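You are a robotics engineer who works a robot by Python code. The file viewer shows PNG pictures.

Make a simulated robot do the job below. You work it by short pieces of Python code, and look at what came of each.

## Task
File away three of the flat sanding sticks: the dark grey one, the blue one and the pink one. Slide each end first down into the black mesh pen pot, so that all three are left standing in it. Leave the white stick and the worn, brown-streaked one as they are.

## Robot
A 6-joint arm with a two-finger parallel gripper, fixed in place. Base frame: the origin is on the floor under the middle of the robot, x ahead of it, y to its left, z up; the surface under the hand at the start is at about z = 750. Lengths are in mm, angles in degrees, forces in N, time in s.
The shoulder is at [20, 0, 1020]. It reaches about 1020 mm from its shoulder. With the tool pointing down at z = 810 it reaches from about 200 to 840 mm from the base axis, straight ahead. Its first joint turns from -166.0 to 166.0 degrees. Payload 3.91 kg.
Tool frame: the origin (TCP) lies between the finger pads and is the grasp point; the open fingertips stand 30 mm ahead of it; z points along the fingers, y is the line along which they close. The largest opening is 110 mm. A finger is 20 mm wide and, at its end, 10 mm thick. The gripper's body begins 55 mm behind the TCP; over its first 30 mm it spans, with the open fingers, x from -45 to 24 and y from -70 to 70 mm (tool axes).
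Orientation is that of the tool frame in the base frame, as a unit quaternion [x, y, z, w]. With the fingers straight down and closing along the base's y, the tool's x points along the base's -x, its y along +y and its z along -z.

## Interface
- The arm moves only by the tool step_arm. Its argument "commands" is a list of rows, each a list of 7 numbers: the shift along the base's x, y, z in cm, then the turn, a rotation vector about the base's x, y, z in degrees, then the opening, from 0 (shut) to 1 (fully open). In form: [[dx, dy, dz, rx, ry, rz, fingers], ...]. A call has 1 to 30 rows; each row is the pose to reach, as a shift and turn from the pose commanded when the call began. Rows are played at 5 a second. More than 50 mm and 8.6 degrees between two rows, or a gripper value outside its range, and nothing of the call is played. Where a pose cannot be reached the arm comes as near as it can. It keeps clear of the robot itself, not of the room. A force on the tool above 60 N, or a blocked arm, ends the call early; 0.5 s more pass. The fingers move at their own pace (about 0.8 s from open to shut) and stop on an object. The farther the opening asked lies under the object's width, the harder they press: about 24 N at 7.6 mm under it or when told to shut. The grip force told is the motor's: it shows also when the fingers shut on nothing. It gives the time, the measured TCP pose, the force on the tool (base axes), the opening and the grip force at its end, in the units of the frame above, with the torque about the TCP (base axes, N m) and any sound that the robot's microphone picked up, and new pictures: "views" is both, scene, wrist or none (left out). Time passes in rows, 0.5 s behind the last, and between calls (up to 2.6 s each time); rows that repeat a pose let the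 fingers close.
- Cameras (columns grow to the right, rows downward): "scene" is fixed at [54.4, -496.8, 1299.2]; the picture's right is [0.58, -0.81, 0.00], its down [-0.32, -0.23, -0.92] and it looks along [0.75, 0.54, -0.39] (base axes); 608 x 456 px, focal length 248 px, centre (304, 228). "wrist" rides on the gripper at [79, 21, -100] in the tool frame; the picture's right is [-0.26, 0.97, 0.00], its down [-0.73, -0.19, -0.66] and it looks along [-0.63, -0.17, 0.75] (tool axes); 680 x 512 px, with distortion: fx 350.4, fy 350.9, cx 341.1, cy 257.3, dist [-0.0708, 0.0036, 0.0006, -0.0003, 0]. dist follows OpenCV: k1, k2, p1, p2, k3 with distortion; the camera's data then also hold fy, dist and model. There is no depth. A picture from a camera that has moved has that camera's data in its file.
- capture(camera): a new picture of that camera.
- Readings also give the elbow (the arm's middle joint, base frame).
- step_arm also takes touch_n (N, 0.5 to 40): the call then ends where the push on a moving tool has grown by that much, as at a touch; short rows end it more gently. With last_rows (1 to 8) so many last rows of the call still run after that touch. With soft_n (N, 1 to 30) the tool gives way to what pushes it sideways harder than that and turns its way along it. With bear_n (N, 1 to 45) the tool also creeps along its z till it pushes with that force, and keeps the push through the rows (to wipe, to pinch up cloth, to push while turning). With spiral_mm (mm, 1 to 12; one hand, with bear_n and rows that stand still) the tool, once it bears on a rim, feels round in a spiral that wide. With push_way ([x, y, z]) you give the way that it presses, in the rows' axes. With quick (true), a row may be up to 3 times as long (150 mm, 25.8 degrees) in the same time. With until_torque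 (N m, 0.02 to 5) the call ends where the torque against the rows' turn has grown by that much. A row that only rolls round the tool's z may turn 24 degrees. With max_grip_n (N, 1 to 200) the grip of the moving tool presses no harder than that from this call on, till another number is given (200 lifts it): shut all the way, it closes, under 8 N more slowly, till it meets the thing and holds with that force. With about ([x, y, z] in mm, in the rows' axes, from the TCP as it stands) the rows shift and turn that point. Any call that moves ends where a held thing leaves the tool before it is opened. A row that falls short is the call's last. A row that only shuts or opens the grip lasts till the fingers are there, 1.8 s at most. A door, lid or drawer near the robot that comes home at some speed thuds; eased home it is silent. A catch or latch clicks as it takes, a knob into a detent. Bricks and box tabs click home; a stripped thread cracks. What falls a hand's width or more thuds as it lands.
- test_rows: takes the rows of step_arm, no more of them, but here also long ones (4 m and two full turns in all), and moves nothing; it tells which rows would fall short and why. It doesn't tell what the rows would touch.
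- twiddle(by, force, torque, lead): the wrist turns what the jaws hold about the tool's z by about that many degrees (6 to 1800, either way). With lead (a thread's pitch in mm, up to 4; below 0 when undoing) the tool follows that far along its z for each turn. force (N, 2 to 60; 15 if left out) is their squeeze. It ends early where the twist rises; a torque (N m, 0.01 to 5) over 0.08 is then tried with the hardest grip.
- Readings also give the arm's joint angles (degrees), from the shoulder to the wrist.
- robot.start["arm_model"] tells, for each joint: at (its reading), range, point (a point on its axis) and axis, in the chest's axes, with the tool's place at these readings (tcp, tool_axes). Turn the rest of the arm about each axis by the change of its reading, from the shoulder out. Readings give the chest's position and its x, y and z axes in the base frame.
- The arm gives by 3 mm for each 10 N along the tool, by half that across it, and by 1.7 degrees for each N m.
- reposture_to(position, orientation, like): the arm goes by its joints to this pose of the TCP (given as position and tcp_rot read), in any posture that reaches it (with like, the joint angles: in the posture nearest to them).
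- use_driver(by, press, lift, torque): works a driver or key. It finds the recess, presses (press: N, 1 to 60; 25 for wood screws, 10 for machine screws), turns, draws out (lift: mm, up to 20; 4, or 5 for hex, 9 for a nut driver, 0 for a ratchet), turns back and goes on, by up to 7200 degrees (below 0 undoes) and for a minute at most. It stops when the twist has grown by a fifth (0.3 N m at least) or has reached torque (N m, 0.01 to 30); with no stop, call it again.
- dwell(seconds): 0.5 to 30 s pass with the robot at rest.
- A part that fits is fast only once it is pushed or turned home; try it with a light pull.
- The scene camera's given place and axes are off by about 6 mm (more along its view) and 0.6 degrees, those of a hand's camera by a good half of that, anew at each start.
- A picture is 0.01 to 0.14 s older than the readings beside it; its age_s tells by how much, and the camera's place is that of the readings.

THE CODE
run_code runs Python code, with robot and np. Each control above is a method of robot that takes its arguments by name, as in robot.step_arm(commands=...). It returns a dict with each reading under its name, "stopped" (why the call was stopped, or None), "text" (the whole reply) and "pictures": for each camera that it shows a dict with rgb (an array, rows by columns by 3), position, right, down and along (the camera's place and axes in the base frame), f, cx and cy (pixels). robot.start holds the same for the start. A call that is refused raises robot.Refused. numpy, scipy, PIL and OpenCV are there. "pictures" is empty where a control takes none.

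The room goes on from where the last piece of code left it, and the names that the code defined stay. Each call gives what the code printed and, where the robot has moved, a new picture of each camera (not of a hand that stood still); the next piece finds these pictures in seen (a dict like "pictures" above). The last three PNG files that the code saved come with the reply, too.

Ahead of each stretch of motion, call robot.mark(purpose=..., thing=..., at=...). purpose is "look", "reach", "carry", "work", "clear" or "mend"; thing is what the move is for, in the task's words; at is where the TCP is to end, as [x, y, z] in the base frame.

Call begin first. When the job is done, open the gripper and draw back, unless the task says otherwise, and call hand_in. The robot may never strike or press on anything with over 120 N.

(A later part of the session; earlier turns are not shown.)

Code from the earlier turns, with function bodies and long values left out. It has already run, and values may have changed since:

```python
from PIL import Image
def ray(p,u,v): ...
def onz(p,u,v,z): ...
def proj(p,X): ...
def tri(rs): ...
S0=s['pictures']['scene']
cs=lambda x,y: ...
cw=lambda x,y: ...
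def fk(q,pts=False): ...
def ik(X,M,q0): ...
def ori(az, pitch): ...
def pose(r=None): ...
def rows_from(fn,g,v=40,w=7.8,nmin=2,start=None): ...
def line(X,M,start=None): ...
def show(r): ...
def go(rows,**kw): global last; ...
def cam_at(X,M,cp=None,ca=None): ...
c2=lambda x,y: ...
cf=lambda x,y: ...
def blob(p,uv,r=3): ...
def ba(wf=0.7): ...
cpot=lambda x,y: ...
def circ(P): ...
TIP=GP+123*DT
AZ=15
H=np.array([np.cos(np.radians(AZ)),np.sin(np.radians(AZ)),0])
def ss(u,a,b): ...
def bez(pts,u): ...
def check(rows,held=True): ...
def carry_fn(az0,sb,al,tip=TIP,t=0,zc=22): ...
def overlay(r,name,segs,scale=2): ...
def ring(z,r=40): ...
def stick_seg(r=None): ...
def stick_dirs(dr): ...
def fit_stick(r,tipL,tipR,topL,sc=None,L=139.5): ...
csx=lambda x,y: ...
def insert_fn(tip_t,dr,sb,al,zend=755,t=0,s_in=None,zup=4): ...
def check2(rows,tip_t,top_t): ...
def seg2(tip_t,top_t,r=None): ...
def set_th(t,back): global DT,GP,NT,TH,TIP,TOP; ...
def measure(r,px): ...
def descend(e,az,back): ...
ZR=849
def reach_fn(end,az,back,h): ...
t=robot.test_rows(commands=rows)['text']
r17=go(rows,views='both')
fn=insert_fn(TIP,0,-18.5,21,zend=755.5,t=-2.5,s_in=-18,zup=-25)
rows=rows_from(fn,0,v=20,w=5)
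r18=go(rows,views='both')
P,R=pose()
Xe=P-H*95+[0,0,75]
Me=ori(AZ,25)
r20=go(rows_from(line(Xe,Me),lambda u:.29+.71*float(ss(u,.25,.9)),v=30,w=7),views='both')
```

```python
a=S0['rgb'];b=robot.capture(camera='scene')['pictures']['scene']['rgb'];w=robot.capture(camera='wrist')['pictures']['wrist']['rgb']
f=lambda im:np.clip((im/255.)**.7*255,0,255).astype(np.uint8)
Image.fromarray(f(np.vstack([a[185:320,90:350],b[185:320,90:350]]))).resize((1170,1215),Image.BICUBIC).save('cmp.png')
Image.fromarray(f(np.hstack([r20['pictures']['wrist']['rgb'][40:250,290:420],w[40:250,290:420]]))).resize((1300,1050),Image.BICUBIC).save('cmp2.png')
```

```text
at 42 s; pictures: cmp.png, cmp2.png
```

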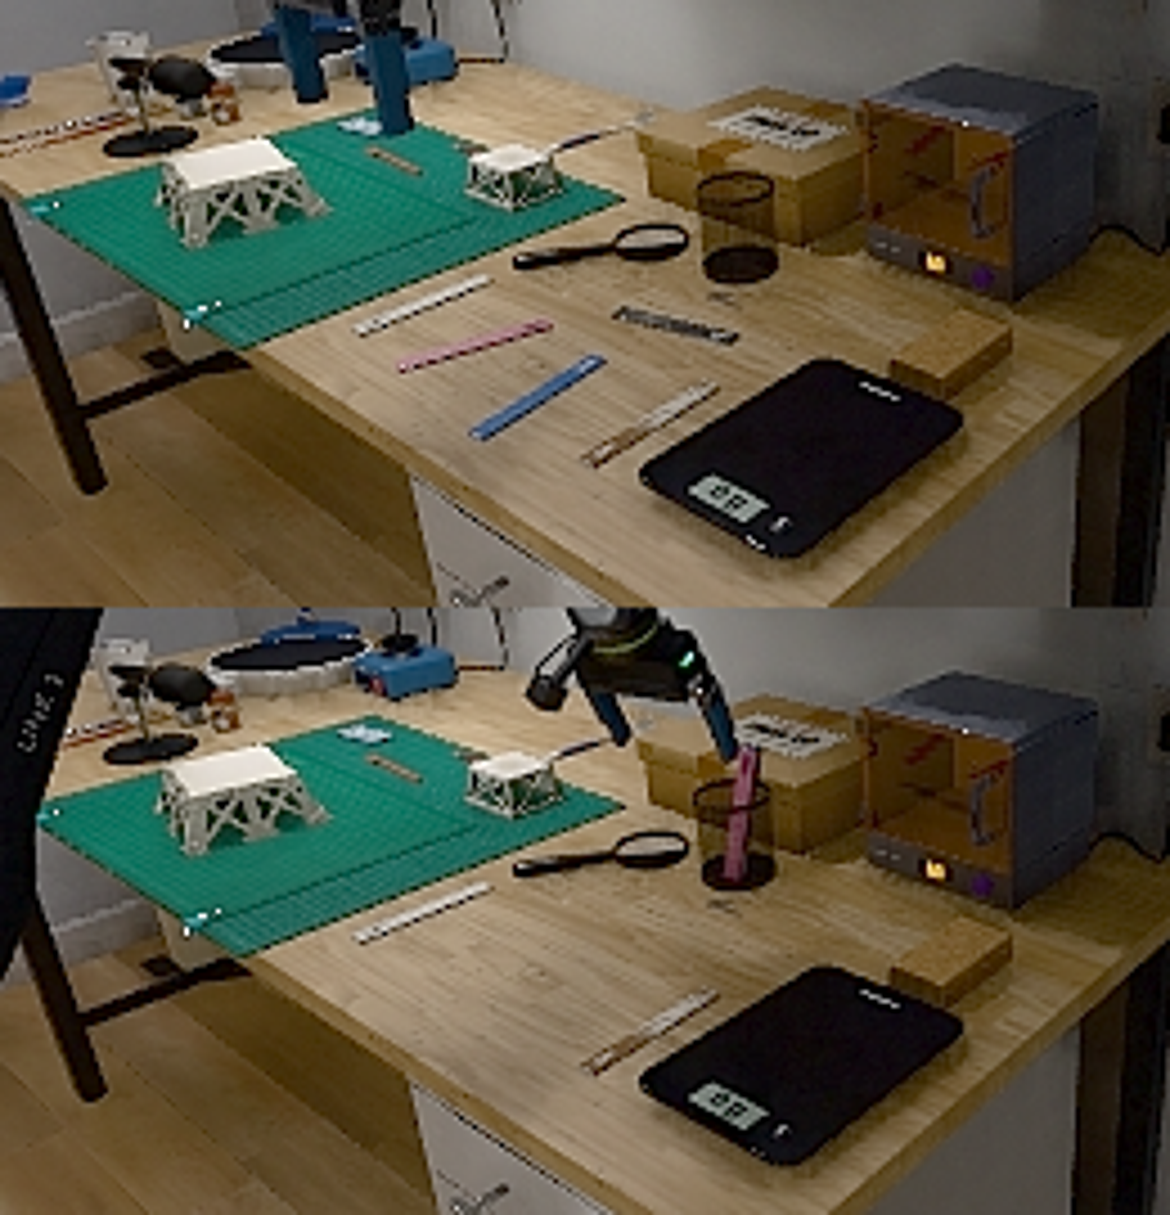

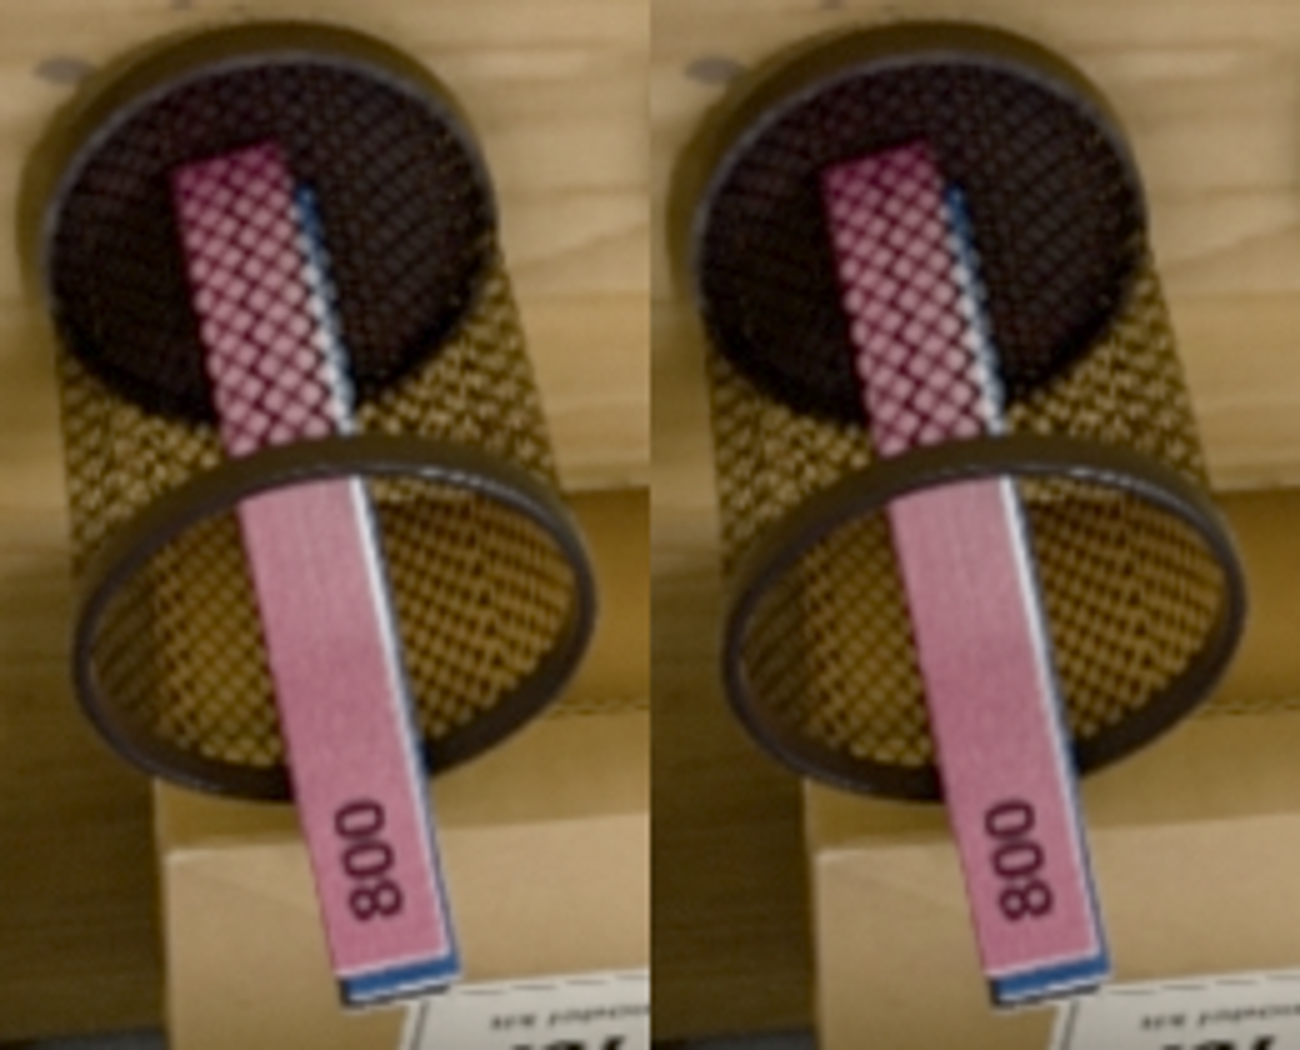

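Request:
hand_in()

```text
Handed in.
```

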